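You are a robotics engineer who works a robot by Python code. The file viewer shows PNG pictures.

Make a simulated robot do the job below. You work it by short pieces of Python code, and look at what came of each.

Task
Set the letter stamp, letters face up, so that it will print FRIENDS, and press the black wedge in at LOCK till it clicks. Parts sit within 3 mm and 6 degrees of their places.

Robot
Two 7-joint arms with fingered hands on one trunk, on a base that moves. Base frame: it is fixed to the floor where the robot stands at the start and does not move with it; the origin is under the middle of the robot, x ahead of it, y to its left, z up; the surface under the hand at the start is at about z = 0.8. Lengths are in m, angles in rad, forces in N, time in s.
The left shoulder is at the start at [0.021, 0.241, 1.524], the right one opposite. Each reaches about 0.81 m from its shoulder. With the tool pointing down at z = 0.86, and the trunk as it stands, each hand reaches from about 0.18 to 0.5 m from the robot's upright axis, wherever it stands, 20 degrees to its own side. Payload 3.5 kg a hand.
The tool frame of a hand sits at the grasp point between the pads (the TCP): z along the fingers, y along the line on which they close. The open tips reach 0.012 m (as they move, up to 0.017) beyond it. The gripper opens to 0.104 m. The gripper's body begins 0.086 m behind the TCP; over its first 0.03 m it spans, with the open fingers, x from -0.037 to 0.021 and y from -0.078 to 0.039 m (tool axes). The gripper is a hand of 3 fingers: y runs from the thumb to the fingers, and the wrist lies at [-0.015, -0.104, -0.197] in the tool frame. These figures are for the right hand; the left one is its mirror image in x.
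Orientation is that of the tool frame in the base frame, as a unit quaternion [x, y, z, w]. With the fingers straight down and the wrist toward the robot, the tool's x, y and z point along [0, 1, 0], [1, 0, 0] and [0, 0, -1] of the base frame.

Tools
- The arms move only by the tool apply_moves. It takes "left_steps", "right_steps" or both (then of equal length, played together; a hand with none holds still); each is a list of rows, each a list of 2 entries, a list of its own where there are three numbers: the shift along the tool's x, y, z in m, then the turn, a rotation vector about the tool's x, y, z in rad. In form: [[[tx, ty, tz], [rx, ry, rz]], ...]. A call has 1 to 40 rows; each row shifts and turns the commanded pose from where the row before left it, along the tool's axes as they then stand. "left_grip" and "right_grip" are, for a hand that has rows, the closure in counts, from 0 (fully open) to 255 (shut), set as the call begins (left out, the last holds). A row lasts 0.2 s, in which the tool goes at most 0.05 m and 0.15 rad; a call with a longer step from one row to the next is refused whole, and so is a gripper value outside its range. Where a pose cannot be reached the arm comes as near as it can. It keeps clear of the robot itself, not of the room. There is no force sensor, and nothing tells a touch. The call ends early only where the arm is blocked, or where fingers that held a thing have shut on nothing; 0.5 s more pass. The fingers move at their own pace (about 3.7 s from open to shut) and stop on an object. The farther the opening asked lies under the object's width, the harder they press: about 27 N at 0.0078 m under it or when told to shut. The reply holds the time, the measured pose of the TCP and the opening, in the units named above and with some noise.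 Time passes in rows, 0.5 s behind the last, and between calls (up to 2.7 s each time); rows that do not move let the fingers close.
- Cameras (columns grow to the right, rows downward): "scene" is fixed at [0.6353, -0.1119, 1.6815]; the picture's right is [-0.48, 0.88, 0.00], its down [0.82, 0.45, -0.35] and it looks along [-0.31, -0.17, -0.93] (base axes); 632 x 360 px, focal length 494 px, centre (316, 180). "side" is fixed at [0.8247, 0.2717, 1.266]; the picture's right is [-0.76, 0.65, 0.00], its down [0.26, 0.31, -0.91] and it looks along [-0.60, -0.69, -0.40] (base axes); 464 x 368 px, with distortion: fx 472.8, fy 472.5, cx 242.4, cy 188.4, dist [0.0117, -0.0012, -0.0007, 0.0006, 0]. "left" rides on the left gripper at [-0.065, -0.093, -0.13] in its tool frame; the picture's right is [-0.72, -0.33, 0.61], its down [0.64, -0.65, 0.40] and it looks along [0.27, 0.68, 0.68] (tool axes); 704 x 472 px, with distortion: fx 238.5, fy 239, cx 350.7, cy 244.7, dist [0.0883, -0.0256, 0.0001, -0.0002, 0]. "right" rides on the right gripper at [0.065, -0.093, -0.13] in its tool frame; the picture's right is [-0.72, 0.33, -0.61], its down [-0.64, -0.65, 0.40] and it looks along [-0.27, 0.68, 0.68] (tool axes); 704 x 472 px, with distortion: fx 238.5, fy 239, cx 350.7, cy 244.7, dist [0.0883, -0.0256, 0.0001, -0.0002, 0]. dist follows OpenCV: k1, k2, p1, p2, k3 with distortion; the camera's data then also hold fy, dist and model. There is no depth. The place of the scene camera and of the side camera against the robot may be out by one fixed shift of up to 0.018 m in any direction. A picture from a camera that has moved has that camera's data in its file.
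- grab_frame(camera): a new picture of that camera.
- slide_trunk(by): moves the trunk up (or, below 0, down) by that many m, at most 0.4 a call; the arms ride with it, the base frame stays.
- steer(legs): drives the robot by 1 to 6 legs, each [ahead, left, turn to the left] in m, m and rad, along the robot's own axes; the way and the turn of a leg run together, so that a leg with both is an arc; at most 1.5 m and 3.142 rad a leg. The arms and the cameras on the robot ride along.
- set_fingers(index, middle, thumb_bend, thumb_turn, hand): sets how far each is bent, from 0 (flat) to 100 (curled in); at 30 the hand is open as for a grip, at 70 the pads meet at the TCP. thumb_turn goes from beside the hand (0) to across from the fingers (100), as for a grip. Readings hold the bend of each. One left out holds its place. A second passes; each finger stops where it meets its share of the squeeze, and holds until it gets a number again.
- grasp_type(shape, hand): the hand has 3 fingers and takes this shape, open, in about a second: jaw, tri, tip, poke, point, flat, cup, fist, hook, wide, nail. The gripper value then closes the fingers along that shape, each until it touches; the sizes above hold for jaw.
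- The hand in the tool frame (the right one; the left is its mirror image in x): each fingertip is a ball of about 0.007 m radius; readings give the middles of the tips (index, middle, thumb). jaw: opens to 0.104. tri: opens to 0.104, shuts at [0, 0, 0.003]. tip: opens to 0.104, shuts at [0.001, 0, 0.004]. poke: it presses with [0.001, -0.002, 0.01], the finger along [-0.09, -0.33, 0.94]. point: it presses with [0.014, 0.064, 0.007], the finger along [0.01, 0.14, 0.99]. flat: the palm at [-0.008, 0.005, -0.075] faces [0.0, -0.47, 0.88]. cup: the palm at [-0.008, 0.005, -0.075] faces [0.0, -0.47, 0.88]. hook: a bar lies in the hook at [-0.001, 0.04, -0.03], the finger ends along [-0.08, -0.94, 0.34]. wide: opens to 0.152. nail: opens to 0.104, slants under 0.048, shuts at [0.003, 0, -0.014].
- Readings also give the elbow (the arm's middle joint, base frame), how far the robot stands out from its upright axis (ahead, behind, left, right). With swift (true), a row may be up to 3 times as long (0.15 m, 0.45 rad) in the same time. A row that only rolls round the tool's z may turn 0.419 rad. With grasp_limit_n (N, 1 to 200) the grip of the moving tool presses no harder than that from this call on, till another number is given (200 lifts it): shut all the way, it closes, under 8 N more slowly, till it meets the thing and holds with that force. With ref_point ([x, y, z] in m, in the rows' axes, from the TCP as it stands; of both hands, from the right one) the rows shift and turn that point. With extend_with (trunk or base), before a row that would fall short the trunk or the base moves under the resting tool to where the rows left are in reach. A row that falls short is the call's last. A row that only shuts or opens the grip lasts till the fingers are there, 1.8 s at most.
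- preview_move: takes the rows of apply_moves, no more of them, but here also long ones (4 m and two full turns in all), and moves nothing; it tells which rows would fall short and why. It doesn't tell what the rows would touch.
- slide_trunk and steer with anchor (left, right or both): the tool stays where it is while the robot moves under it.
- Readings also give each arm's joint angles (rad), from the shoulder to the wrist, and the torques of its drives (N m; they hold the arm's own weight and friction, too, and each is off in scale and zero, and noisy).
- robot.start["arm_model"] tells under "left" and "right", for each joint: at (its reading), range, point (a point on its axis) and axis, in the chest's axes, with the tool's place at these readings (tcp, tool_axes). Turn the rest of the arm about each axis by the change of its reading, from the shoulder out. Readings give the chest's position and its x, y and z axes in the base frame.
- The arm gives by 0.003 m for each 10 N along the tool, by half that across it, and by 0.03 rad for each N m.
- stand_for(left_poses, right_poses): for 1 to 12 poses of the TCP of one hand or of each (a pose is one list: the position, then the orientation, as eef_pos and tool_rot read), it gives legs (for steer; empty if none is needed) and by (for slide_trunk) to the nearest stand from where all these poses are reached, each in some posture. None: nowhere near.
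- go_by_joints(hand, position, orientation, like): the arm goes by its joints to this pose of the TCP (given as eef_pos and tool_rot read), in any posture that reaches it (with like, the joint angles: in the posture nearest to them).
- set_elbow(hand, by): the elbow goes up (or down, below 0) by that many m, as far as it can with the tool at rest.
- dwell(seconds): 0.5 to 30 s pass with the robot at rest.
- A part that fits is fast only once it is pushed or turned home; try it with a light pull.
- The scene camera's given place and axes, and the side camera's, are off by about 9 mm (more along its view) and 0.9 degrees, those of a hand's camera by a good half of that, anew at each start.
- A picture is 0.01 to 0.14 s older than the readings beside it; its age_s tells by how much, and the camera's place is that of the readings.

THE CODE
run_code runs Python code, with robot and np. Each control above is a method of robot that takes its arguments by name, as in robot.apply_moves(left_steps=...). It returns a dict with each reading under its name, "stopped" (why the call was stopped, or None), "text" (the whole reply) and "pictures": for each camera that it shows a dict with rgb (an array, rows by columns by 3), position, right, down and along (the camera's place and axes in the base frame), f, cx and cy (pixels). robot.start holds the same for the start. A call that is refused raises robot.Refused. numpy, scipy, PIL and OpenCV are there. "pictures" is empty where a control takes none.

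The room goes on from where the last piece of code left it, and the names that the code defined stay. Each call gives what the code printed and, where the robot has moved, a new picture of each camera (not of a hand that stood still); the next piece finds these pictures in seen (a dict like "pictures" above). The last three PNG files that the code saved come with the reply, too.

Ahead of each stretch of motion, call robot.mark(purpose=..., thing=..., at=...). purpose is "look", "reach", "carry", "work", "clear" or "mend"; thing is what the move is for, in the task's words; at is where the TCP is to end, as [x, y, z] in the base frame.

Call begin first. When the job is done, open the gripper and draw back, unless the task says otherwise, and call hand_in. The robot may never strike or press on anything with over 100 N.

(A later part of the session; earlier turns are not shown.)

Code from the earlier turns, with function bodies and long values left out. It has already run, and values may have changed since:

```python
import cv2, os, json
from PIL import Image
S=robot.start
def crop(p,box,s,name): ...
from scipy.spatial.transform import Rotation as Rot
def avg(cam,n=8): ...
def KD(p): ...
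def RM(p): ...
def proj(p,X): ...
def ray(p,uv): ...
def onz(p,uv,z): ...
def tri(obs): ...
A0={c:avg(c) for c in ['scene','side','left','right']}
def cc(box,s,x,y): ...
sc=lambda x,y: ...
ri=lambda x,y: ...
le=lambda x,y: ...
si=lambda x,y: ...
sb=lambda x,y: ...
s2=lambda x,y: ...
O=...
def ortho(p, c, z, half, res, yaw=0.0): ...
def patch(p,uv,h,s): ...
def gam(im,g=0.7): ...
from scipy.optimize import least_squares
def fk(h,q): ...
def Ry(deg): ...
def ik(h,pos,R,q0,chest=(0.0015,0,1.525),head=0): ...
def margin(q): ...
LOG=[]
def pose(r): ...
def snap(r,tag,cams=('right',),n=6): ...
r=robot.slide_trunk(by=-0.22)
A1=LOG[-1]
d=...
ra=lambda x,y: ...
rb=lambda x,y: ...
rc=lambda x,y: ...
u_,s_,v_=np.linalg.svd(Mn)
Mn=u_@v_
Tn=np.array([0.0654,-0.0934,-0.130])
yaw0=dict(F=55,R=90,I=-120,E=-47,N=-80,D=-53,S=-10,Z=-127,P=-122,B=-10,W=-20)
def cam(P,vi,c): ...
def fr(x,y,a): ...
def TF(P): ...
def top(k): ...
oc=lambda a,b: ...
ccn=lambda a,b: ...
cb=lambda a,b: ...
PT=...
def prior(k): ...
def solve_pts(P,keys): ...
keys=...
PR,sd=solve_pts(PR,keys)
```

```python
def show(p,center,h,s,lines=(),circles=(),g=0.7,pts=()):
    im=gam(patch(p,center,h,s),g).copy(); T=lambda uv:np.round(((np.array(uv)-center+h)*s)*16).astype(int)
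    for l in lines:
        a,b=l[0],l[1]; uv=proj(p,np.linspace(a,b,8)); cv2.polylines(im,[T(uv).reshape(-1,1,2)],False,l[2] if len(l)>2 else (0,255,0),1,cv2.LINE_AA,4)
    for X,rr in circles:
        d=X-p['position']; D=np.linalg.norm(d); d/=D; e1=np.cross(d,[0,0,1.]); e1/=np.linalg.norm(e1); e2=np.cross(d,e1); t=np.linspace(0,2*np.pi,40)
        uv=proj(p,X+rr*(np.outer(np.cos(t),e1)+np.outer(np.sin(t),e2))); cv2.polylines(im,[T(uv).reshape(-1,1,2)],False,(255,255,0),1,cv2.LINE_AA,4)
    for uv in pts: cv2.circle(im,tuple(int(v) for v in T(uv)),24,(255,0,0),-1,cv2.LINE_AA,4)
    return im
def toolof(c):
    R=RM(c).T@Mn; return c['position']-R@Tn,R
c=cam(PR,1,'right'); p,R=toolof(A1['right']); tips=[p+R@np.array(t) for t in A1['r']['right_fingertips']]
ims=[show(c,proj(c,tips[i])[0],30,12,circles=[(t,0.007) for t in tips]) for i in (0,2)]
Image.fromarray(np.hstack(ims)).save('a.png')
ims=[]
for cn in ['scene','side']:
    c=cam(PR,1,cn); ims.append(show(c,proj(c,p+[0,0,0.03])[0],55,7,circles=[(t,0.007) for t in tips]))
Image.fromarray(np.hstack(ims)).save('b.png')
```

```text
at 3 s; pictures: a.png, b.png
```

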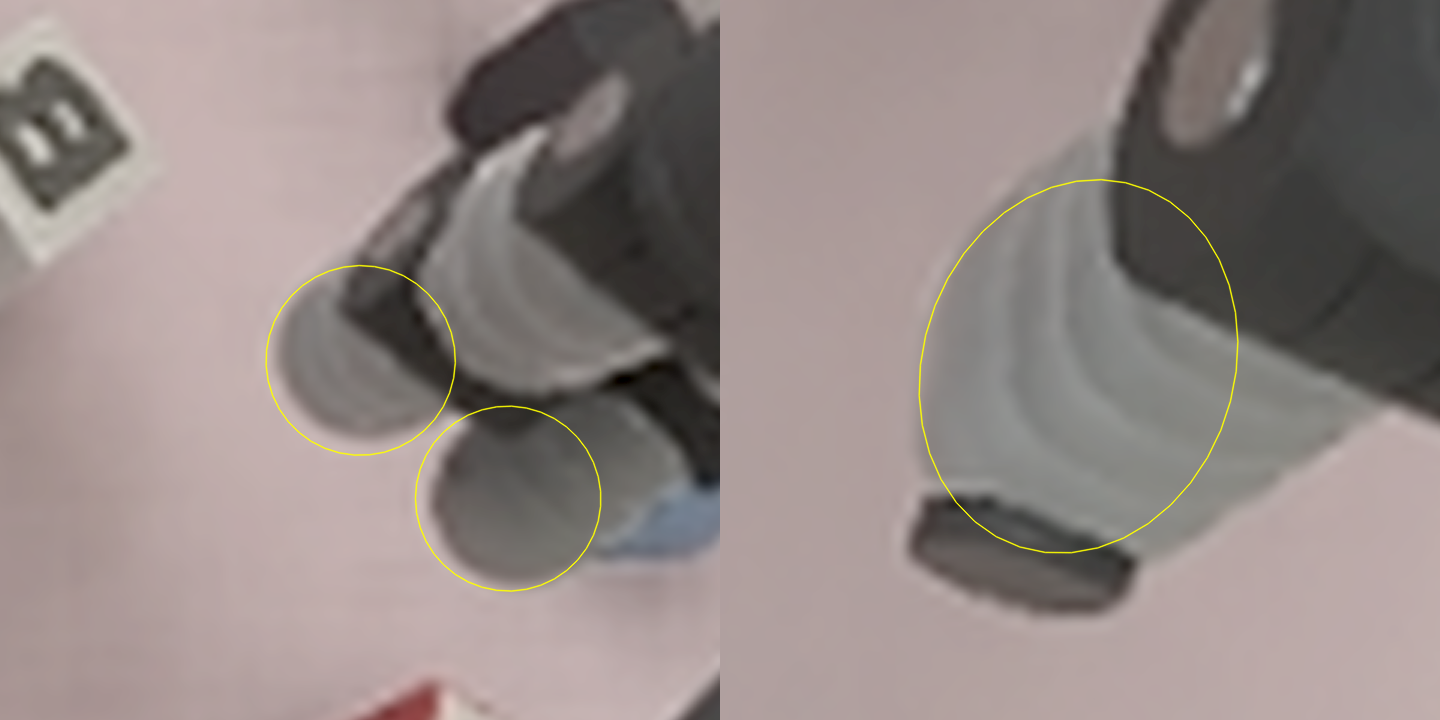

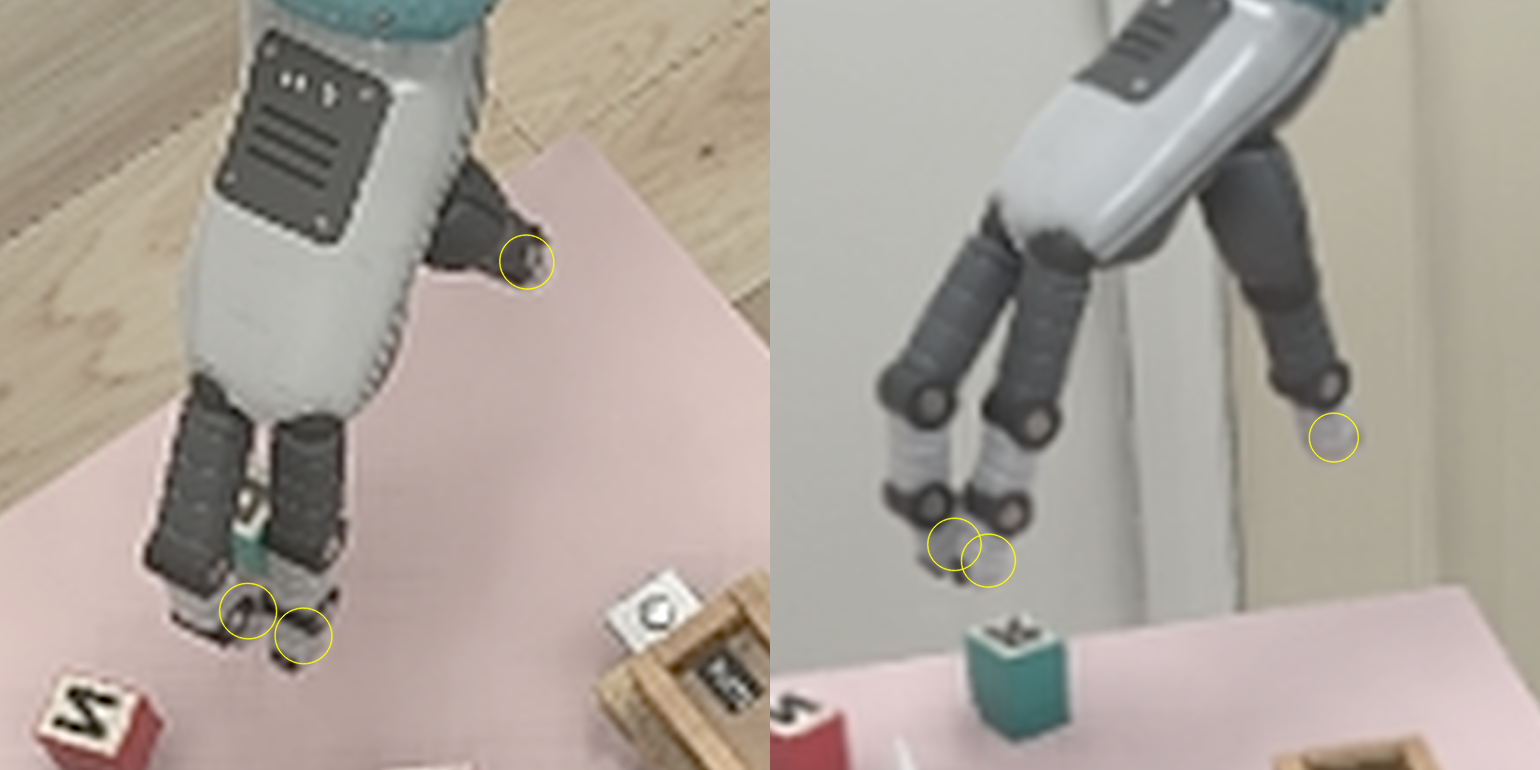

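```python
robot.mark(purpose='reach',thing='letter S',at=[0.376,-0.439,0.889])
r=robot.steer(legs=[[0.052,-0.027,0.26]],anchor='right'); print(r['stopped'])
r=robot.grasp_type(shape='tip',hand='right')
print(r['text'])
d=snap(r,'tip',('right','scene','side'))
```

```text
None
clock: 8.0
left_eef_pos: [0.3377, 0.0012, 0.8192]
left_tool_rot: [0.608, 0.794, -0.001, 0.0]
left_width: 0.1039
left_shape: jaw
left_bend: [30.0, 30.0, 30.0, 97.0]
left_fingertips: [[-0.0062, 0.0577, 0.0026], [0.0111, 0.0594, 0.0038], [-0.0002, -0.059, 0.0015]]
left_joint angles: [0.323, 0.084, -1.396, 1.728, -0.365, -1.576, 1.382]
left_joint torques: [4.31, -3.24, 2.24, 5.53, -0.39, 0.1, 0.03]
left_elbow: [0.1142, 0.2439, 1.0128]
right_eef_pos: [0.3766, -0.4375, 0.8885]
right_tool_rot: [0.705, 0.709, -0.001, 0.002]
right_width: 0.0985
right_shape: tip
right_bend: [31.0, 90.0, 30.0, 97.0]
right_fingertips: [[0.0009, 0.0578, 0.0029], [-0.0092, -0.0032, -0.0413], [-0.0005, -0.0588, 0.002]]
right_joint angles: [-1.066, 0.613, 0.648, 2.162, 0.716, -0.653, 0.26]
right_joint torques: [-3.54, 2.76, 4.08, 2.73, 0.05, 0.52, 0.07]
right_elbow: [0.012, -0.4775, 1.1845]
trunk travel left (down, up): [-0.398, 0.356]
robot x, y, heading: [0.0559, -0.0218, 0.26]
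stands out: [0.355, 0.24, 0.303, 0.524]
chest position: [0.0773, -0.0141, 1.3052]
chest axes: [[0.964, 0.2585, -0.0624], [-0.259, 0.9659, 0.0], [0.0602, 0.0162, 0.9981]]
at 8 s; pictures: scene, right, left, side
```

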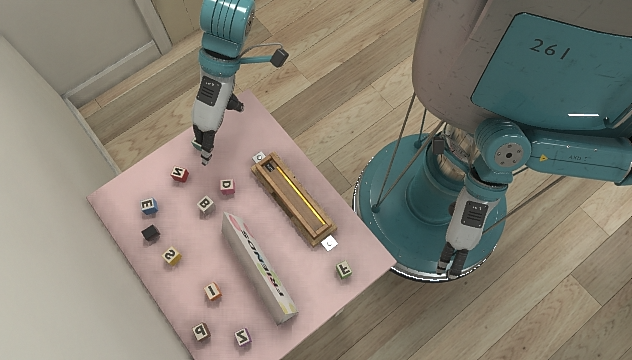

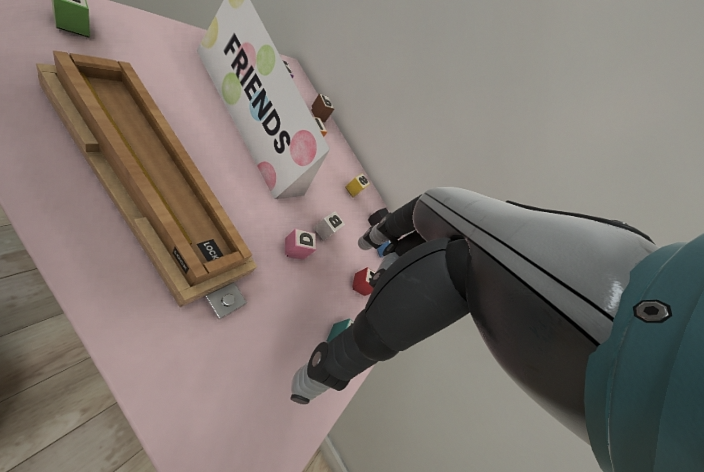

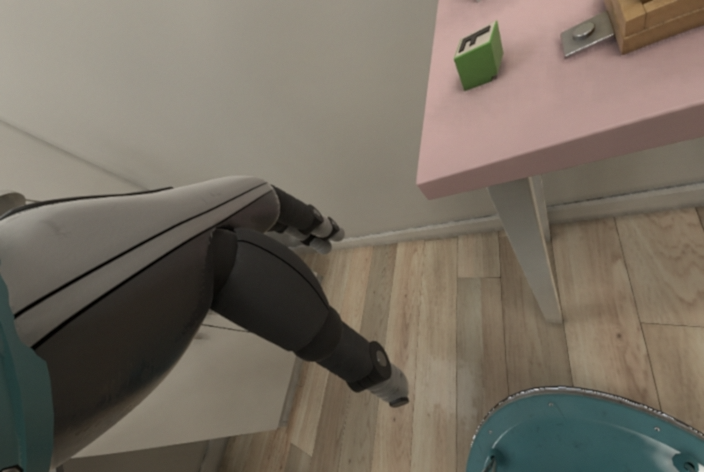

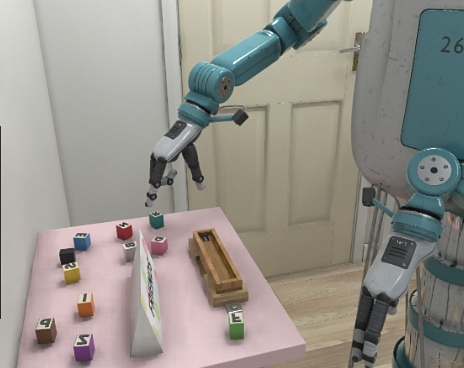

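```python
from scipy.ndimage import map_coordinates, gaussian_filter1d
def box_edges(F,w,l,z0,z1,notch=0.004,label=0.0004):
    # F(u,v,z); returns list of (name,A,B,[face ids]) ; faces: L,R,N(foot),H(head),T
    a,b=w/2,l/2; E=[]
    E+=[('tL',F(-a,-b,z1),F(-a,b,z1),'TL'),('tR',F(a,-b,z1),F(a,b,z1),'TR'),('tN',F(-a,-b,z1),F(a,-b,z1),'TN'),('tH',F(-a,b,z1),F(a,b,z1),'TH')]
    a2,b2=a-label,b-label
    E+=[('lL',F(-a2,-b2,z1),F(-a2,b2,z1),'L'),('lR',F(a2,-b2,z1),F(a2,b2,z1),'R'),('lN',F(-a2,-b2,z1),F(a2,-b2,z1),'N'),('lH',F(-a2,b2,z1),F(a2,b2,z1),'H')]
    E+=[('vLN',F(-a,-b,z0+notch),F(-a,-b,z1),'LN'),('vRN',F(a,-b,z0+notch),F(a,-b,z1),'RN'),('vLH',F(-a,b,z0),F(-a,b,z1),'LH'),('vRH',F(a,b,z0),F(a,b,z1),'RH')]
    E+=[('bL',F(-a,-b+notch,z0),F(-a,b,z0),'L'),('bR',F(a,-b+notch,z0),F(a,b,z0),'R'),('bN',F(-a,-b,z0+notch),F(a,-b,z0+notch),'N'),('bH',F(-a,b,z0),F(a,b,z0),'H')]
    zm=(z0+z1)/2; o=F(0,0,zm); fc=dict(L=F(-a,0,zm),R=F(a,0,zm),N=F(0,-b,zm),H=F(0,b,zm),T=F(0,0,z1))
    return E,{k:(v,(v-o)/np.linalg.norm(v-o)) for k,v in fc.items()}
PR.update(notch=0.004,label=0.0004,cv=0.003,ch=0.001)
def edges(P,k):
    if k=='T':
        F=TF(P); a,b,z=P['Lo']/2,P['Wo']/2,P['ztop']; ai,bi=P['Li']/2,P['Wi']/2; ch,cv,zf=P['ch'],P['cv'],P['zf']; ac,bc,zc,zt=P['Lc']/2,P['Wc']/2,P['zc'],P['zt']
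        E=[('oN',F(-a,-b,z),F(a,-b,z)),('oH',F(-a,b,z),F(a,b,z)),('oL',F(-a,-b,z),F(-a,b,z)),('oR',F(a,-b,z),F(a,b,z)),
           ('iH',F(-ai,bi,z-cv),F(ai,bi,z-cv)),('iN',F(-ai,-bi,z-cv),F(ai,-bi,z-cv)),('iL',F(-ai,-bi,z-cv),F(-ai,bi,z-cv)),('iR',F(ai,-bi,z-cv),F(ai,bi,z-cv)),
           ('cH',F(-ai,bi+ch,z),F(ai,bi+ch,z)),('cN',F(-ai,-bi-ch,z),F(ai,-bi-ch,z)),('cL',F(-ai-ch,-bi,z),F(-ai-ch,bi,z)),('cR',F(ai+ch,-bi,z),F(ai+ch,bi,z)),
           ('fH',F(-ai,bi,zf),F(ai,bi,zf)),('fL',F(-ai,-bi+.005,zf),F(-ai,bi,zf)),('fR',F(ai,-bi+.005,zf),F(ai,bi,zf)),
           ('kN1',F(-ac,-bc,zc),F(-0.035,-bc,zc)),('kN2',F(0.035,-bc,zc),F(ac,-bc,zc)),('kR',F(ac,-bc,zc),F(ac,bc,zc)),('kL',F(-ac,-bc,zc),F(-ac,bc,zc)),('gN',F(-ac,-bc,zt),F(ac,-bc,zt)),('gL',F(-ac,-bc,zt),F(-ac,bc,zt)),('gH',F(-ac,bc,zt),F(ac,bc,zt))]
        return E,None
    kk=k[0]
    if k+'rx' in P: # free 6-dof box, centre of top at x,y,z
        Rb=Rot.from_euler('z',P[k+'a']-np.pi/2).as_matrix()@Rot.from_rotvec([P[k+'rx'],P[k+'ry'],0]).as_matrix(); o=np.array([P[k+'x'],P[k+'y'],P[k+'z']])
        F=lambda u,v,z:o+Rb@np.array([u,v,z]); z1=0
    else:
        F=fr(P[k+'x'],P[k+'y'],P[k+'a']); z1=P['zt']+(P['wh'] if kk=='W' else P['bh'])
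    if kk=='W':
        E,fc=box_edges(F,P['ww'],P['wl'],z1-P['wh']*0.55,z1,0,0); return [e for e in E if e[0][0]!='b'],fc
    return box_edges(F,P['bw'],P['bl'],z1-P['bh'],z1,P['notch'],P['label'])
def visible(P,k,c):
    E,fc=edges(P,k); cp=c['position']
    if k=='T':
        F=TF(P); o=F(0,0,0); u=(cp-o)@(F(1,0,0)-o); v=(cp-o)@(F(0,1,0)-o); N=['oN','oH','oL','oR']
        if v<-0.035: N+=['iH','cN','fH','kN1','kN2','gN']
        elif v>0.035: N+=['iN','cH']
        N+=['iL','fL'] if u>-0.05 else ['cL','kL'] if u<-0.1 else []
        N+=['iR'] if u<0.05 else ['cR','kR'] if u>0.1 else []
        return [i for i,e in enumerate(E) if e[0] in N]
    cs={f:(cp-p)@n/np.linalg.norm(cp-p) for f,(p,n) in fc.items()}; out=[]
    for i,e in enumerate(E):
        f=e[3]
        if e[0][0]=='t': ok=cs[f[1]]<-0.02
        elif e[0][0] in 'lb': ok=cs[f]>0.12
        else: ok=(cs[f[0]]>0.12 and cs[f[1]]<0)or(cs[f[1]]>0.12 and cs[f[0]]<0)
        if ok: out.append(i)
    return out
def lab(p):
    if 'lab' not in p: p['lab']=cv2.cvtColor(p['rgb'].astype(np.float32)/255,cv2.COLOR_RGB2Lab)
    return p['lab']
def detect(P,vi,cn,k,rng=2.0,step=1.5,thr=5,skip=()):
    c=cam(P,vi,cn); E,_=edges(P,k); im=LOG[vi][cn]['rgb'].astype(np.float32); H,W=im.shape[:2]; out=[]; mask=LOG[vi].get('mask_'+cn)
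    s=np.arange(-rng-1.5,rng+1.51,0.25)
    for i in visible(P,k,c):
        if E[i][0] in skip: continue
        A,B=E[i][1],E[i][2]
        if min((A-c['position'])@c['along'],(B-c['position'])@c['along'])<0.04: continue
        ab=proj(c,[A,B]); L=np.linalg.norm(ab[1]-ab[0])
        if L<5 or L>900: continue
        ts=np.linspace(1.8/L,1-1.8/L,int(min(25,max(2,(L-3.6)/step))))
        X=A+np.outer(ts,B-A); uv=proj(c,X); tg=proj(c,X+(B-A)*1e-3)-uv; tg/=np.linalg.norm(tg,axis=1)[:,None]; n=np.c_[-tg[:,1],tg[:,0]]
        dd=X-c['position']; ca=dd@c['along']/np.linalg.norm(dd,axis=1)
        for t,q,nn,cz in zip(ts,uv,n,ca):
            if cz<0.5 or not(5<q[0]<W-5 and 5<q[1]<H-5): continue
            if mask is not None and mask[int(q[1]),int(q[0])]: continue
            xy=q+np.outer(s,nn); pr=cv2.remap(im,xy[None,:,0].astype(np.float32),xy[None,:,1].astype(np.float32),cv2.INTER_LINEAR)[0]
            g=np.linalg.norm(gaussian_filter1d(pr,2.0,axis=0,order=1,mode='nearest'),axis=1)*4
            pk=[j for j in range(6,len(s)-6) if g[j]>=g[j-1] and g[j]>g[j+1] and g[j]>thr]
            if not pk: continue
            j=max(pk,key=lambda j:g[j]*np.exp(-0.5*(s[j]/rng*1.5)**2)); dj=0.5*(g[j-1]-g[j+1])/(g[j-1]-2*g[j]+g[j+1])
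            out.append((i,t,*(q+nn*(s[j]+dj*.25)),*nn))
    return np.array(out).reshape(-1,6)
TIPS=[] # (tool point, uv) in right camera
def fit(P,items,keys,rngs=(2.5,1.5,1.2),sig=0.5,pri={},verbose=True,skip={}):
    P=dict(P)
    for k in keys: P.setdefault(k,0.)
    for rng in rngs:
        D=[(vi,cn,k,detect(P,vi,cn,k,rng,skip=skip.get(k,()))) for vi,cn,k in items]; D=[d for d in D if len(d[3])]
        def f(x):
            Q=dict(P); Q.update(zip(keys,x)); C={};EE={};res=[]
            for vi,cn,k,d in D:
                if (vi,cn) not in C: C[vi,cn]=cam(Q,vi,cn)
                if k not in EE: E=edges(Q,k)[0]; EE[k]=(np.array([e[1] for e in E]),np.array([e[2] for e in E]))
                A,B=EE[k]; i=d[:,0].astype(int); X=A[i]+(B[i]-A[i])*d[:,1:2]
                res.append(((proj(C[vi,cn],X)-d[:,2:4])*d[:,4:6]).sum(1)/(sig if cn=='right' else sig*1.6))
            r=np.concatenate(res); r=np.sign(r)*np.sqrt(np.log1p(r*r))
            ex=[Q[k]/prior(k) for k in keys if prior(k)]+[(Q[k]-m)/s for k,(m,s) in pri.items()]
            if TIPS and 'right0' in keys:
                c=toolcam(Q); ex+=list(((proj(c,[t[0] for t in TIPS])-np.array([t[1] for t in TIPS]))/0.4).ravel())
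            return np.r_[r,ex]
        s=least_squares(f,[P[k] for k in keys],x_scale=0.001,max_nfev=8,diff_step=None); P.update(zip(keys,s.x))
    sd=dict(zip(keys,np.sqrt(np.abs(np.diag(np.linalg.pinv(s.jac.T@s.jac))))))
    if verbose: print('n',len(s.fun),'rms',np.sqrt(np.mean(s.fun**2)).round(2))
    return P,sd
def toolcam(P):
    q=dict(A0['right']); e=np.array([P['right'+str(i)] for i in range(6)]); q['position']=Tn+Mn.T@e[:3]; q['right'],q['down'],q['along']=Rot.from_rotvec(e[3:]).as_matrix()@Mn; return q
def rep(P,sd,keys=None):
    print(', '.join('%s=%.2f(%.2f)'%((k,np.degrees(P[k]),np.degrees(sd[k])) if (k[-1]=='a' or k[-2:] in('rx','ry')) else (k,P[k]*1e3,sd[k]*1e3)) for k in (keys or sd)))
def overlay(P,vi,cn,ks,center=None,h=25,s=10):
    c=cam(P,vi,cn); L=[]
    for k in ks:
        E,_=edges(P,k); L+=[(E[i][1],E[i][2]) for i in visible(P,k,c)]
    if center is None: center=np.mean([e[1] for e in edges(P,ks[0])[0]]+[e[2] for e in edges(P,ks[0])[0]],0)
    return show(c,proj(c,center)[0],h,s,lines=L)
X,_=tri([(cam(PR,0,c),uv) for c,uv in O['W'].items()]); print(X); PR['Wx'],PR['Wy']=X[:2]; PR['wh']=X[2]-PR['zt']
c=cam(PR,1,'right'); F=TF(PR); o=F(0,0,0); Bm=np.array([F(1,0,0)-o,F(0,1,0)-o])
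for nm,uv,z in [('wall L gap',ra(368,366),PR['ztop']-.003),('wall L far',ra(731,414),PR['ztop']-.003),('R top near',rb(514,500),PR['ztop']),('R top far',rb(785,402),PR['ztop'])]: print(nm,Bm@(onz(c,uv,z)[0]-o))
for z in (0.826,0.824,0.822): print('floor corner',z,Bm@(onz(c,ra(736,494),z)[0]-o),'rib end',Bm@(onz(c,rb(417,349),z)[0]-o))
```

```text
[ 0.58546688 -0.47780319  0.8251574 ]
wall L gap [-0.08193795 -0.01183313]
wall L far [-0.08240192  0.01312227]
R top near [ 0.08100388 -0.01195292]
R top far [0.08131908 0.01280183]
floor corner 0.826 [-0.08058451  0.01268397] rib end [ 0.06174749 -0.00847316]
floor corner 0.824 [-0.0827316   0.01358816] rib end [ 0.06105482 -0.00778516]
floor corner 0.822 [-0.08487868  0.01449236] rib end [ 0.06036214 -0.00709716]
at 8 s; pictures: none, as the robot has not moved
```

```python
PR.update(zf=0.8243,Li=0.163,Wi=0.0258)
import time; t0=time.time()
BL='FRIENDSZPBW'
items=[(0,c,k) for c in ['scene','right'] for k in BL+'T']+[(0,'side',k) for k in 'FRIENDSZPT']+[(0,'left',k) for k in 'FDBNWT']+[(v,'right',k) for v in (1,2) for k in 'DBSFT']
for k in 'FRIENDSZPBW':
    PR,sd=fit(PR,[i for i in items if i[2]==k],[k+a for a in 'xya'],rngs=(2,1.5),verbose=False)
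keys=[c+str(i) for c in ['scene','side','left','right','v0right','v1right','v2right'] for i in range(6)]+[k+a for k in BL for a in 'xya']+'zt bh bw bl notch ww wl wh tx ty ta Lo Wo ztop Lc Wc zc Li Wi zf'.split()
PR,sd=fit(PR,items,keys,rngs=(1.5,1.2)); rep(PR,sd,[k for k in keys if k[0]!='v' and k[:2] not in('sc','si','le')]); print(time.time()-t0)
F=TF(PR)
Image.fromarray(np.vstack([np.hstack([overlay(PR,2,'right','T',F(-.07,0,.83),50,7),overlay(PR,2,'right','T',F(.07,0,.83),50,7)]),np.hstack([overlay(PR,2,'right','DB',None,35,10),overlay(PR,0,'right','R',None,25,14)])])).save('a.png')
```

```text
n 2914 rms 0.46
right0=1.50(2.74), right1=-0.05(2.79), right2=-3.43(2.75), right3=-6.01(2.82), right4=-7.08(2.06), right5=1.09(2.88), Fx=475.39(2.80), Fy=-139.00(2.85), Fa=56.33(0.72), Rx=389.89(2.97), Ry=-495.20(2.85), Ra=90.37(1.39), Ix=617.49(2.91), Iy=-320.94(3.05), Ia=-119.98(1.45), Ex=541.81(3.06), Ey=-508.65(3.03), Ea=-45.03(1.97), Nx=462.50(3.00), Ny=-494.31(2.92), Na=-78.19(1.08), Dx=440.32(2.86), Dy=-401.43(2.84), Da=-56.83(0.61), Sx=599.34(2.99), Sy=-419.00(3.06), Sa=-14.75(1.25), Zx=657.33(2.92), Zy=-235.66(3.12), Za=-125.80(1.33), Px=683.68(2.96), Py=-301.46(3.18), Pa=-123.17(1.40), Bx=489.77(2.91), By=-416.21(2.90), Ba=-14.18(0.79), Wx=582.93(3.09), Wy=-476.42(3.11), Wa=-26.54(1.82), zt=800.37(2.90), bh=28.08(0.22), bw=19.41(0.11), bl=23.23(0.12), notch=4.63(0.23), ww=17.02(0.50), wl=24.40(0.84), wh=25.06(0.81), tx=400.30(2.76), ty=-283.82(2.77), ta=-23.06(0.23), Lo=176.57(0.47), Wo=40.98(0.13), ztop=837.83(2.84), Lc=191.69(0.53), Wc=56.43(0.21), zc=819.69(2.88), Li=162.20(0.45), Wi=25.38(0.09), zf=826.28(2.85)
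9.570814847946167
at 8 s; pictures: a.png
```

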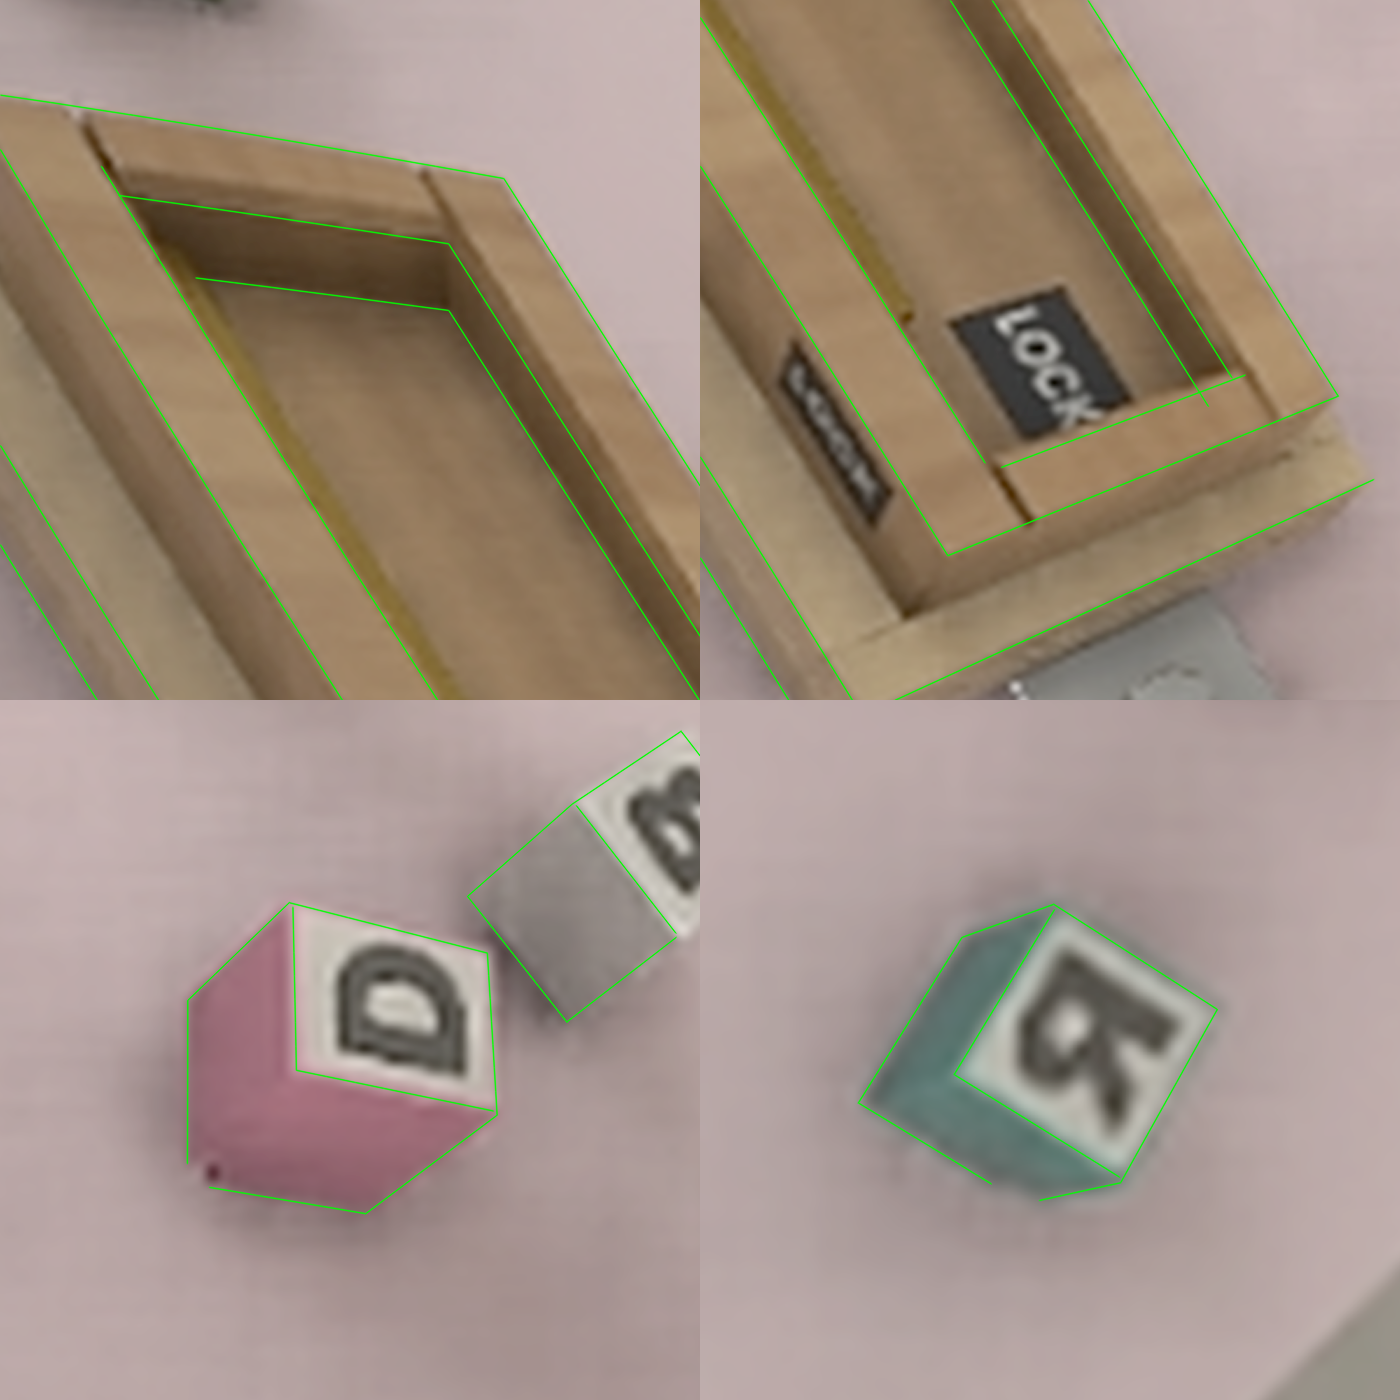

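```python
from scipy.spatial.transform import Slerp
from scipy.interpolate import PchipInterpolator
p_,R_=pose(r); p2,R2=toolof(LOG[-1]['right'])
CMD=[(p_+p2)/2,Rot.from_matrix([R_,R2]).mean().as_matrix()]
def rows_to(poses,start=None):
    p,R=start or CMD; rows=[]
    for q,Q in poses:
        rows.append([[float(v) for v in R.T@(q-p)],[float(v) for v in Rot.from_matrix(R.T@Q).as_rotvec()]]); p,R=q,Q
    return rows
def path(wps,v=0.035,w=0.13,nmin=2,start=None):
    p0,Rs=start or CMD; Ps=np.array([p0]+[np.array(a,float) for a,b in wps]); Rr=Rot.from_matrix([Rs]+[b for a,b in wps])
    dt=np.maximum(np.maximum(np.linalg.norm(np.diff(Ps,axis=0),axis=1)/v,(Rr[:-1].inv()*Rr[1:]).magnitude()/w),1e-3); T=np.r_[0,np.cumsum(dt)]
    sp=PchipInterpolator(T,Ps); sl=Slerp(T,Rr); n=max(nmin,int(np.ceil(T[-1]+1)))
    while True:
        wt=np.ones(n)
        if n>=3: wt[0]=0.55; wt[-1]=0.4
        if n>=6: wt[-2]=0.8
        t=np.minimum(np.cumsum(wt)/wt.sum()*T[-1],T[-1]); out=list(zip(sp(t),sl(t).as_matrix())); rr=np.array(rows_to(out,start))
        if np.linalg.norm(rr[:,0],axis=1).max()<0.049 and np.linalg.norm(rr[:,1],axis=1).max()<0.148: return out
        n+=1
def yawof(R): return np.degrees(np.arctan2(R[1,1],R[0,1]))
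def run(poses,grip=None,**kw):
    global CMD,r
    a=dict(right_steps=rows_to(poses),**kw)
    if grip is not None: a['right_grip']=int(grip)
    r=robot.apply_moves(**a); CMD=[np.array(poses[-1][0]),np.array(poses[-1][1])]; r['cmd']=list(CMD); p,R=pose(r)
    print('t',r['clock'],'stopped',r['stopped'],'pos',p,'err mm',((p-CMD[0])*1e3).round(1),'rot err deg',np.degrees(Rot.from_matrix(R@CMD[1].T).as_rotvec()).round(2),'w',r['right_width'],'tips',r['right_fingertips'],'q',r['right_joint angles'])
    return r
def prev(poses,start=None): print(robot.preview_move(right_steps=rows_to(poses,start))['text'])
tg=np.array([PR['Sx'],PR['Sy'],0.853]); ps=path([(tg+[-0.05,-0.003,0.02],Ry(-12)),(tg,Ry(np.degrees(PR['Sa'])))]); prev(ps)
robot.mark(purpose='reach',thing='letter S',at=list(tg))
run(ps,grip=145); d=snap(r,'hoverS',('right','scene','side'))
```

```text
every row is in reach
right fingertips at the last pose, as now bent (base frame): [[0.656, -0.433, 0.851], [0.594, -0.427, 0.895], [0.542, -0.404, 0.851]]
t 10.1 stopped None pos [ 0.5988 -0.4186  0.8544] err mm [-0.5  0.4  1.4] rot err deg [-0.16  0.02  0.04] w 0.0448 tips [[-0.0007, 0.0295, 0.0039], [-0.0092, -0.0052, -0.0474], [0.0002, -0.03, 0.0029]] q [-0.031, 0.693, 0.15, 1.573, 0.41, -0.99, 0.49]
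at 10 s; pictures: scene, right, side
```

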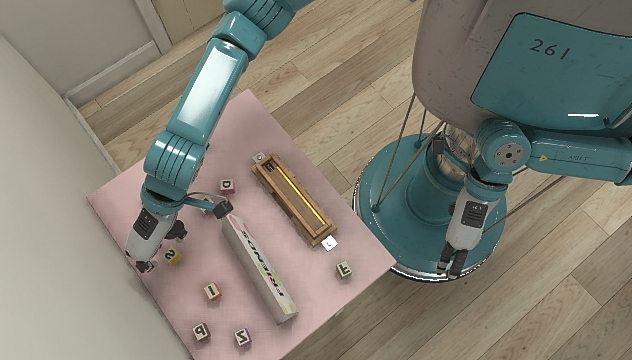

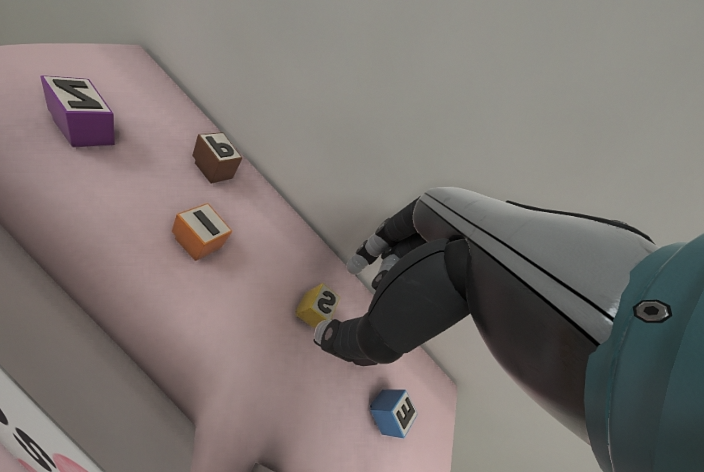

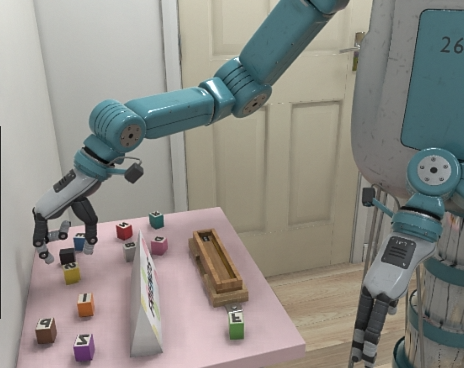

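```python
vk=lambda v:['v%dright%d'%(v,i) for i in range(6)]
c=cam(PR,3,'right'); p,R=toolof(LOG[3]['right']); tips=[p+R@np.array(t) for t in r['right_fingertips']]
a=np.hstack([show(c,proj(c,tips[0])[0],25,14,circles=[(t,0.006) for t in tips]),show(c,proj(c,tips[2])[0],25,14,circles=[(t,0.007) for t in tips])])
print(proj(c,tips))
b=np.hstack([overlay(PR,3,'right','S',None,35,10),overlay(PR,3,'right','I',None,35,10)])
Image.fromarray(np.vstack([a,b])).save('a.png')
crop(gam(LOG[3]['side']['rgb']),(10,160,130,300),8,'b.png')
```

```text
[[353.9598482  266.35420451]
 [400.9895036  287.2494542 ]
 [324.74477032 331.52030726]]
at 10 s; pictures: a.png, b.png
```

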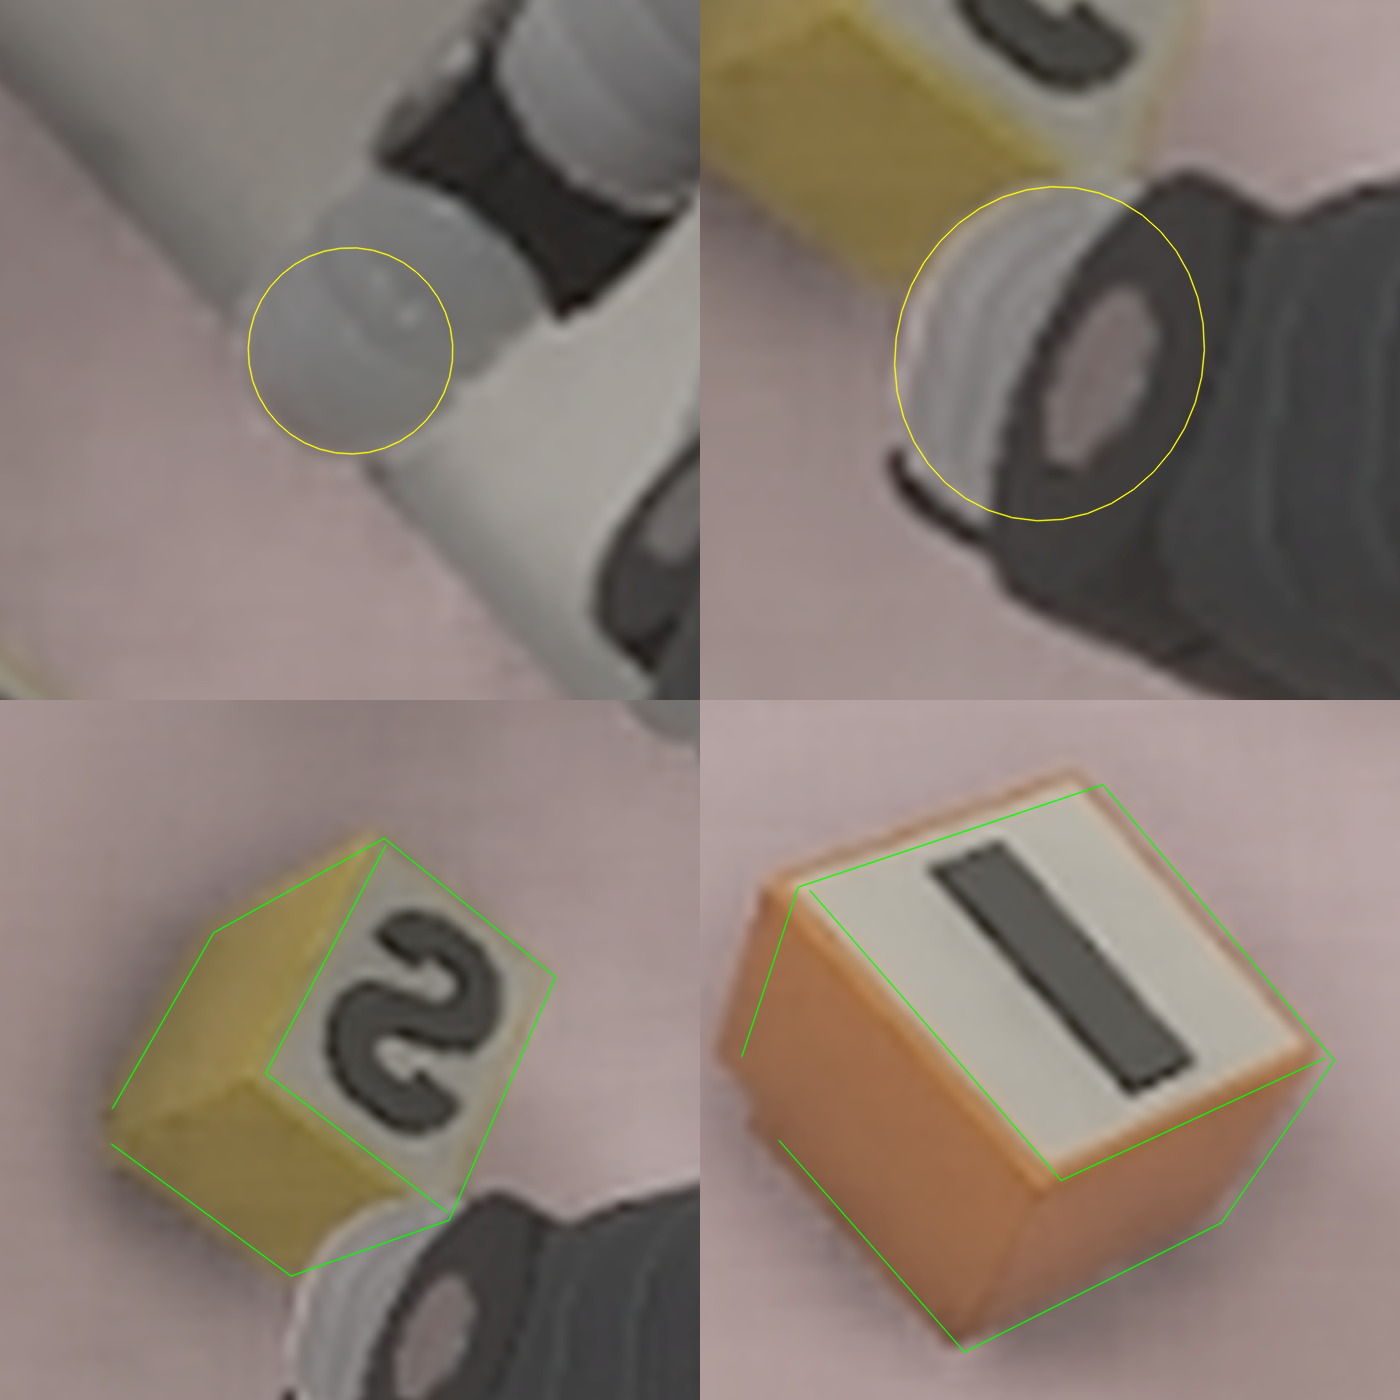

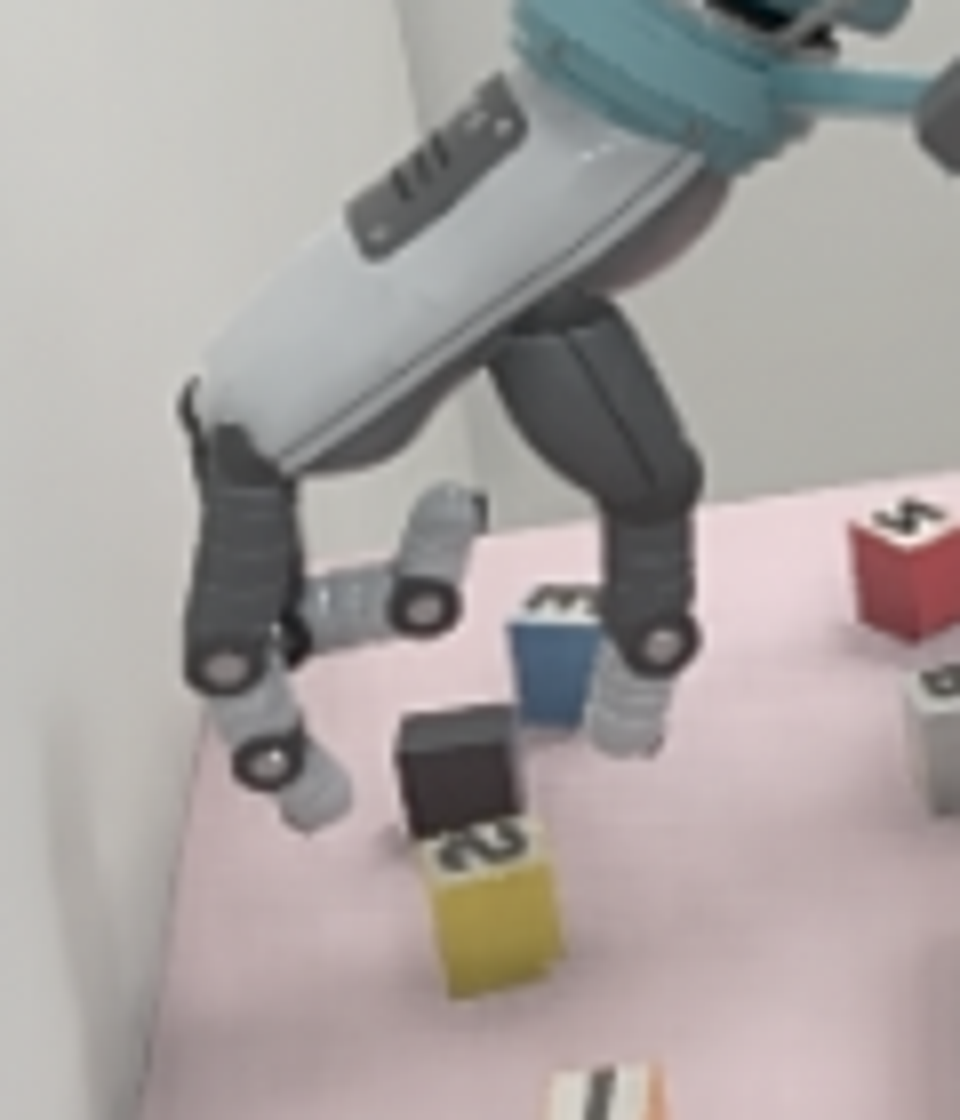

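```python
Pold=dict(PR); Pold.update({'right%d'%i:v*1e-3 for i,v in enumerate([1.5,-0.5,-2.1,-3.7,-7.0,0.0])})
tc=toolcam(Pold); T1=LOG[1]['r']['right_fingertips']
TIPS[:]=[(T1[0],proj(tc,T1[0])[0]+[0.1,-0.1]),(T1[1],proj(tc,T1[1])[0]+[0.2,0.3]),(r['right_fingertips'][0],np.array([353.7,266.5]))]
PR['label']=0.0008
for k in 'SIZPE': PR,sd=fit(PR,[(3,'right',k)],[k+a for a in 'xy'],rngs=(3,),verbose=False)
items+=[(3,'right',k) for k in 'SIZPE']; keys+=vk(3)+['label']
PR,sd=fit(PR,items,keys,rngs=(2,1.5,1.0)); rep(PR,sd,[k for k in keys if k[0]!='v' and k[:2] not in('sc','si','le')]); rep(PR,sd,vk(3))
Image.fromarray(np.vstack([np.hstack([overlay(PR,3,'right','S',None,35,10),overlay(PR,3,'right','I',None,35,10)]),np.hstack([overlay(PR,3,'right','E',None,35,10),overlay(PR,3,'right','Z',None,50,7)])])).save('a.png')
```

```text
n 3495 rms 0.48
right0=1.75(0.33), right1=0.23(0.41), right2=-1.86(1.89), right3=-7.38(1.69), right4=-5.86(1.31), right5=2.63(1.78), Fx=475.07(1.59), Fy=-139.71(0.93), Fa=56.19(0.69), Rx=390.71(1.22), Ry=-495.21(0.74), Ra=90.39(1.37), Ix=617.16(1.33), Iy=-320.95(0.91), Ia=-118.39(0.39), Ex=542.39(1.19), Ey=-508.44(0.84), Ea=-44.69(0.57), Nx=463.13(1.21), Ny=-494.28(0.76), Na=-77.10(1.05), Dx=440.73(1.27), Dy=-401.68(0.73), Da=-56.51(0.62), Sx=599.41(1.24), Sy=-418.79(0.86), Sa=-13.74(0.57), Zx=656.83(1.45), Zy=-235.64(1.02), Za=-124.66(0.27), Px=683.41(1.39), Py=-301.42(1.01), Pa=-121.51(0.54), Bx=490.04(1.25), By=-416.25(0.76), Ba=-14.99(0.87), Wx=583.01(1.36), Wy=-476.14(1.02), Wa=-26.66(1.79), zt=800.43(1.26), bh=27.29(0.12), bw=19.76(0.06), bl=23.39(0.08), notch=4.45(0.14), ww=16.90(0.50), wl=24.54(0.84), wh=25.51(0.78), tx=400.60(1.39), ty=-284.35(0.76), ta=-22.92(0.13), Lo=176.14(0.32), Wo=40.85(0.10), ztop=837.75(1.25), Lc=191.39(0.37), Wc=56.18(0.17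), zc=819.67(1.26), Li=160.71(0.31), Wi=25.21(0.08), zf=826.41(1.26), label=1.21(0.05)
v3right0=-0.12(0.34), v3right1=0.08(0.34), v3right2=0.21(0.35), v3right3=0.67(1.01), v3right4=-0.53(1.01), v3right5=-0.02(0.86)
at 10 s; pictures: a.png
```

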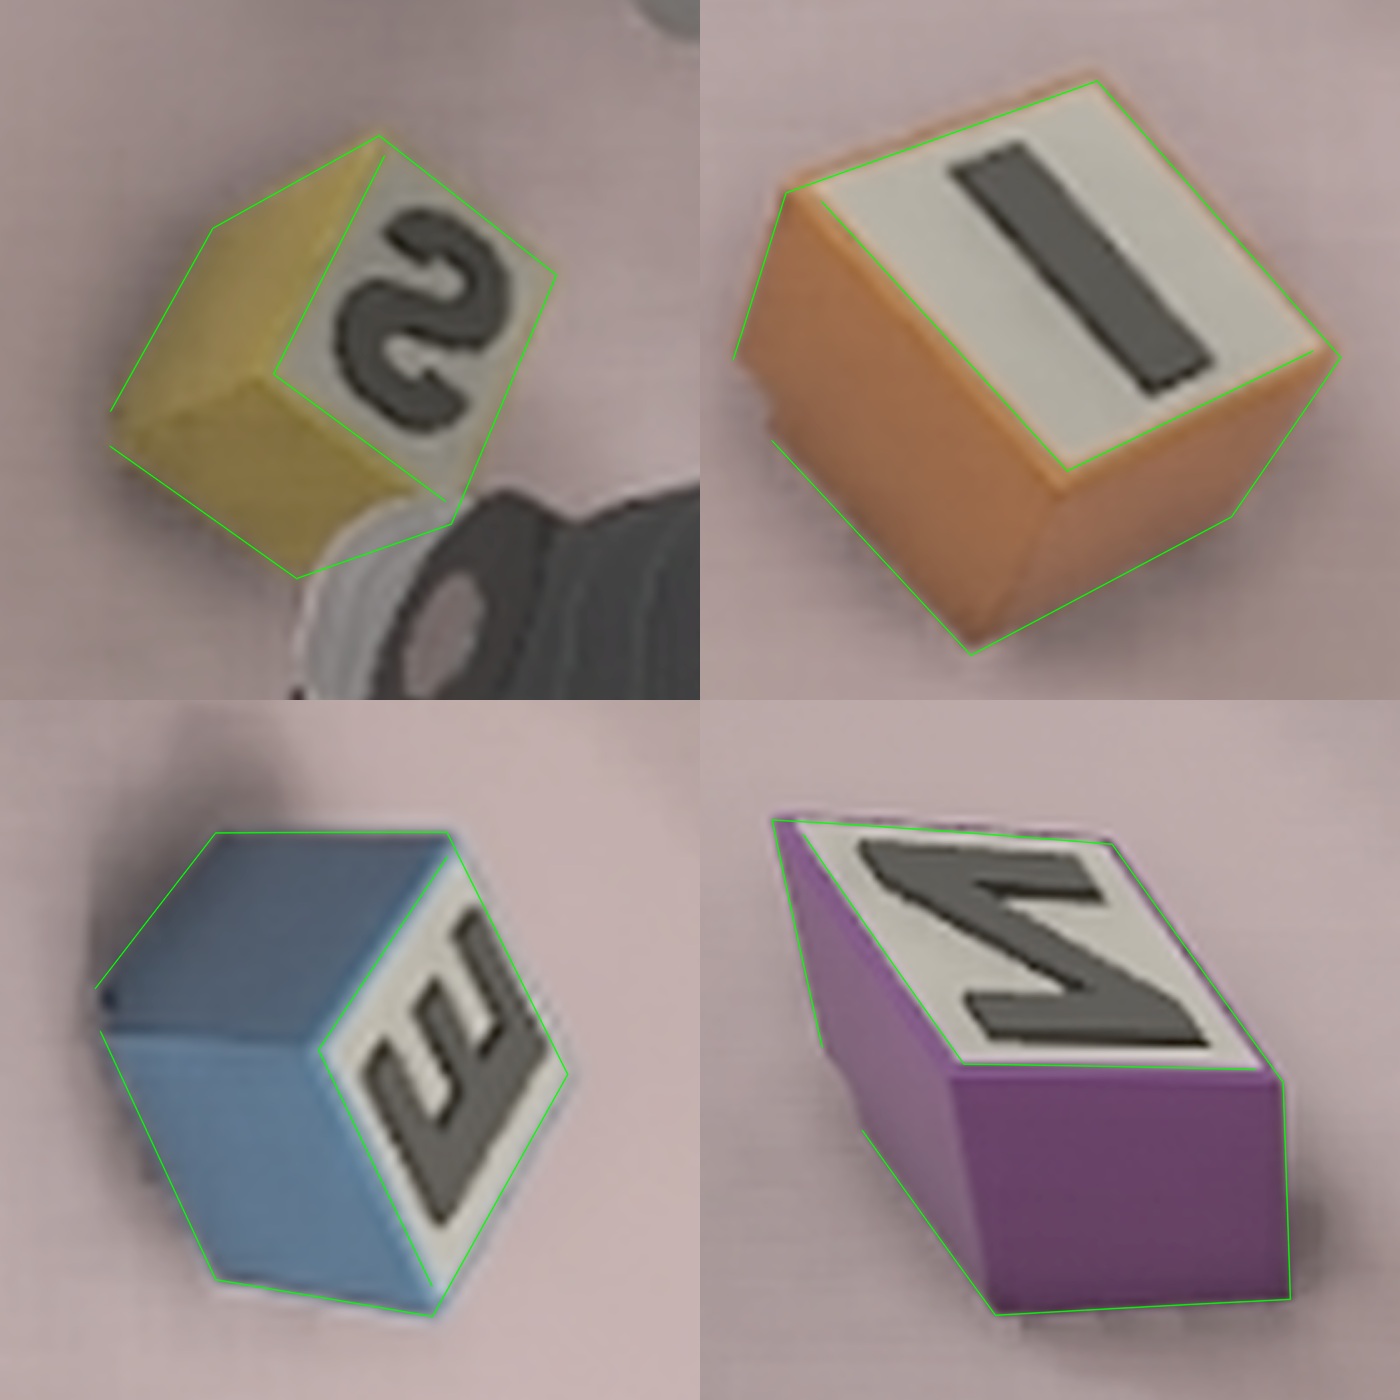

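```python
_vis=visible
def visible(P,k,c):
    out=_vis(P,k,c)
    if k[0] in 'TW': return out
    return [i+4 if i<4 else i for i in out]   # label edges on all four sides
PR['label']=0.001;PR['bw']=0.020;PR['bl']=0.024
PR,sd=fit(PR,items,keys,rngs=(1.5,1.0)); rep(PR,sd,'Sx Sy Sa zt bh bw bl label Li Wi zf ztop'.split())
def truepose(vi,P=None):
    # pose of the tool from the fitted camera of that view
    P=P or PR; c=cam(P,vi,'right'); t=toolcam(P); R=RM(c).T@RM(t); return c['position']-R@t['position'],R
p,R=truepose(3); print('fit pose - cmd',(p-CMD[0])*1e3,np.degrees(Rot.from_matrix(R@CMD[1].T).as_rotvec()))
CMD[0]=CMD[0]+0.6*((p+pose(r)[0])/2-CMD[0])
GZ=PR['zt']+PR['bh']-0.006+0.0035
tg=np.array([PR['Sx'],PR['Sy'],GZ]); Rg=Ry(np.degrees(PR['Sa']))
robot.mark(purpose='reach',thing='letter S',at=list(tg))
run(path([(tg,Rg)],v=0.015),grip=165)
run([tuple(CMD)],grip=255,grasp_limit_n=10)
d=snap(r,'gripS',('right','side'))
Image.fromarray(np.hstack([overlay(PR,4,'right','S',None,35,10),overlay(PR,4,'side','S',None,35,10)])).save('a.png')
```

```text
n 3486 rms 0.46
Sx=599.56(1.24), Sy=-418.59(0.87), Sa=-13.83(0.56), zt=800.50(1.26), bh=27.91(0.10), bw=19.72(0.06), bl=23.65(0.07), label=0.84(0.03), Li=160.78(0.31), Wi=25.23(0.08), zf=826.56(1.25), ztop=837.86(1.25)
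fit pose - cmd [-0.79007998  1.89555102  1.12074274] [-0.14733348  0.05358568 -0.05600715]
t 11.0 stopped None pos [ 0.5994 -0.4188  0.8249] err mm [-0.2 -0.2 -1. ] rot err deg [-0.07  0.09  0.02] w 0.0351 tips [[0.0, 0.0249, 0.0044], [-0.0092, -0.0052, -0.0474], [-0.0003, -0.0252, 0.003]] q [-0.007, 0.667, 0.115, 1.471, 0.401, -0.899, 0.456]
t 12.5 stopped None pos [ 0.5993 -0.4189  0.8249] err mm [-0.3 -0.3 -1. ] rot err deg [-0.07  0.09  0.02] w 0.0214 tips [[0.0018, 0.0173, 0.0037], [-0.0086, -0.0042, -0.0519], [0.0003, -0.0168, 0.0034]] q [-0.009, 0.665, 0.115, 1.471, 0.4, -0.899, 0.456]
at 13 s; pictures: scene, right, side, a.png
```

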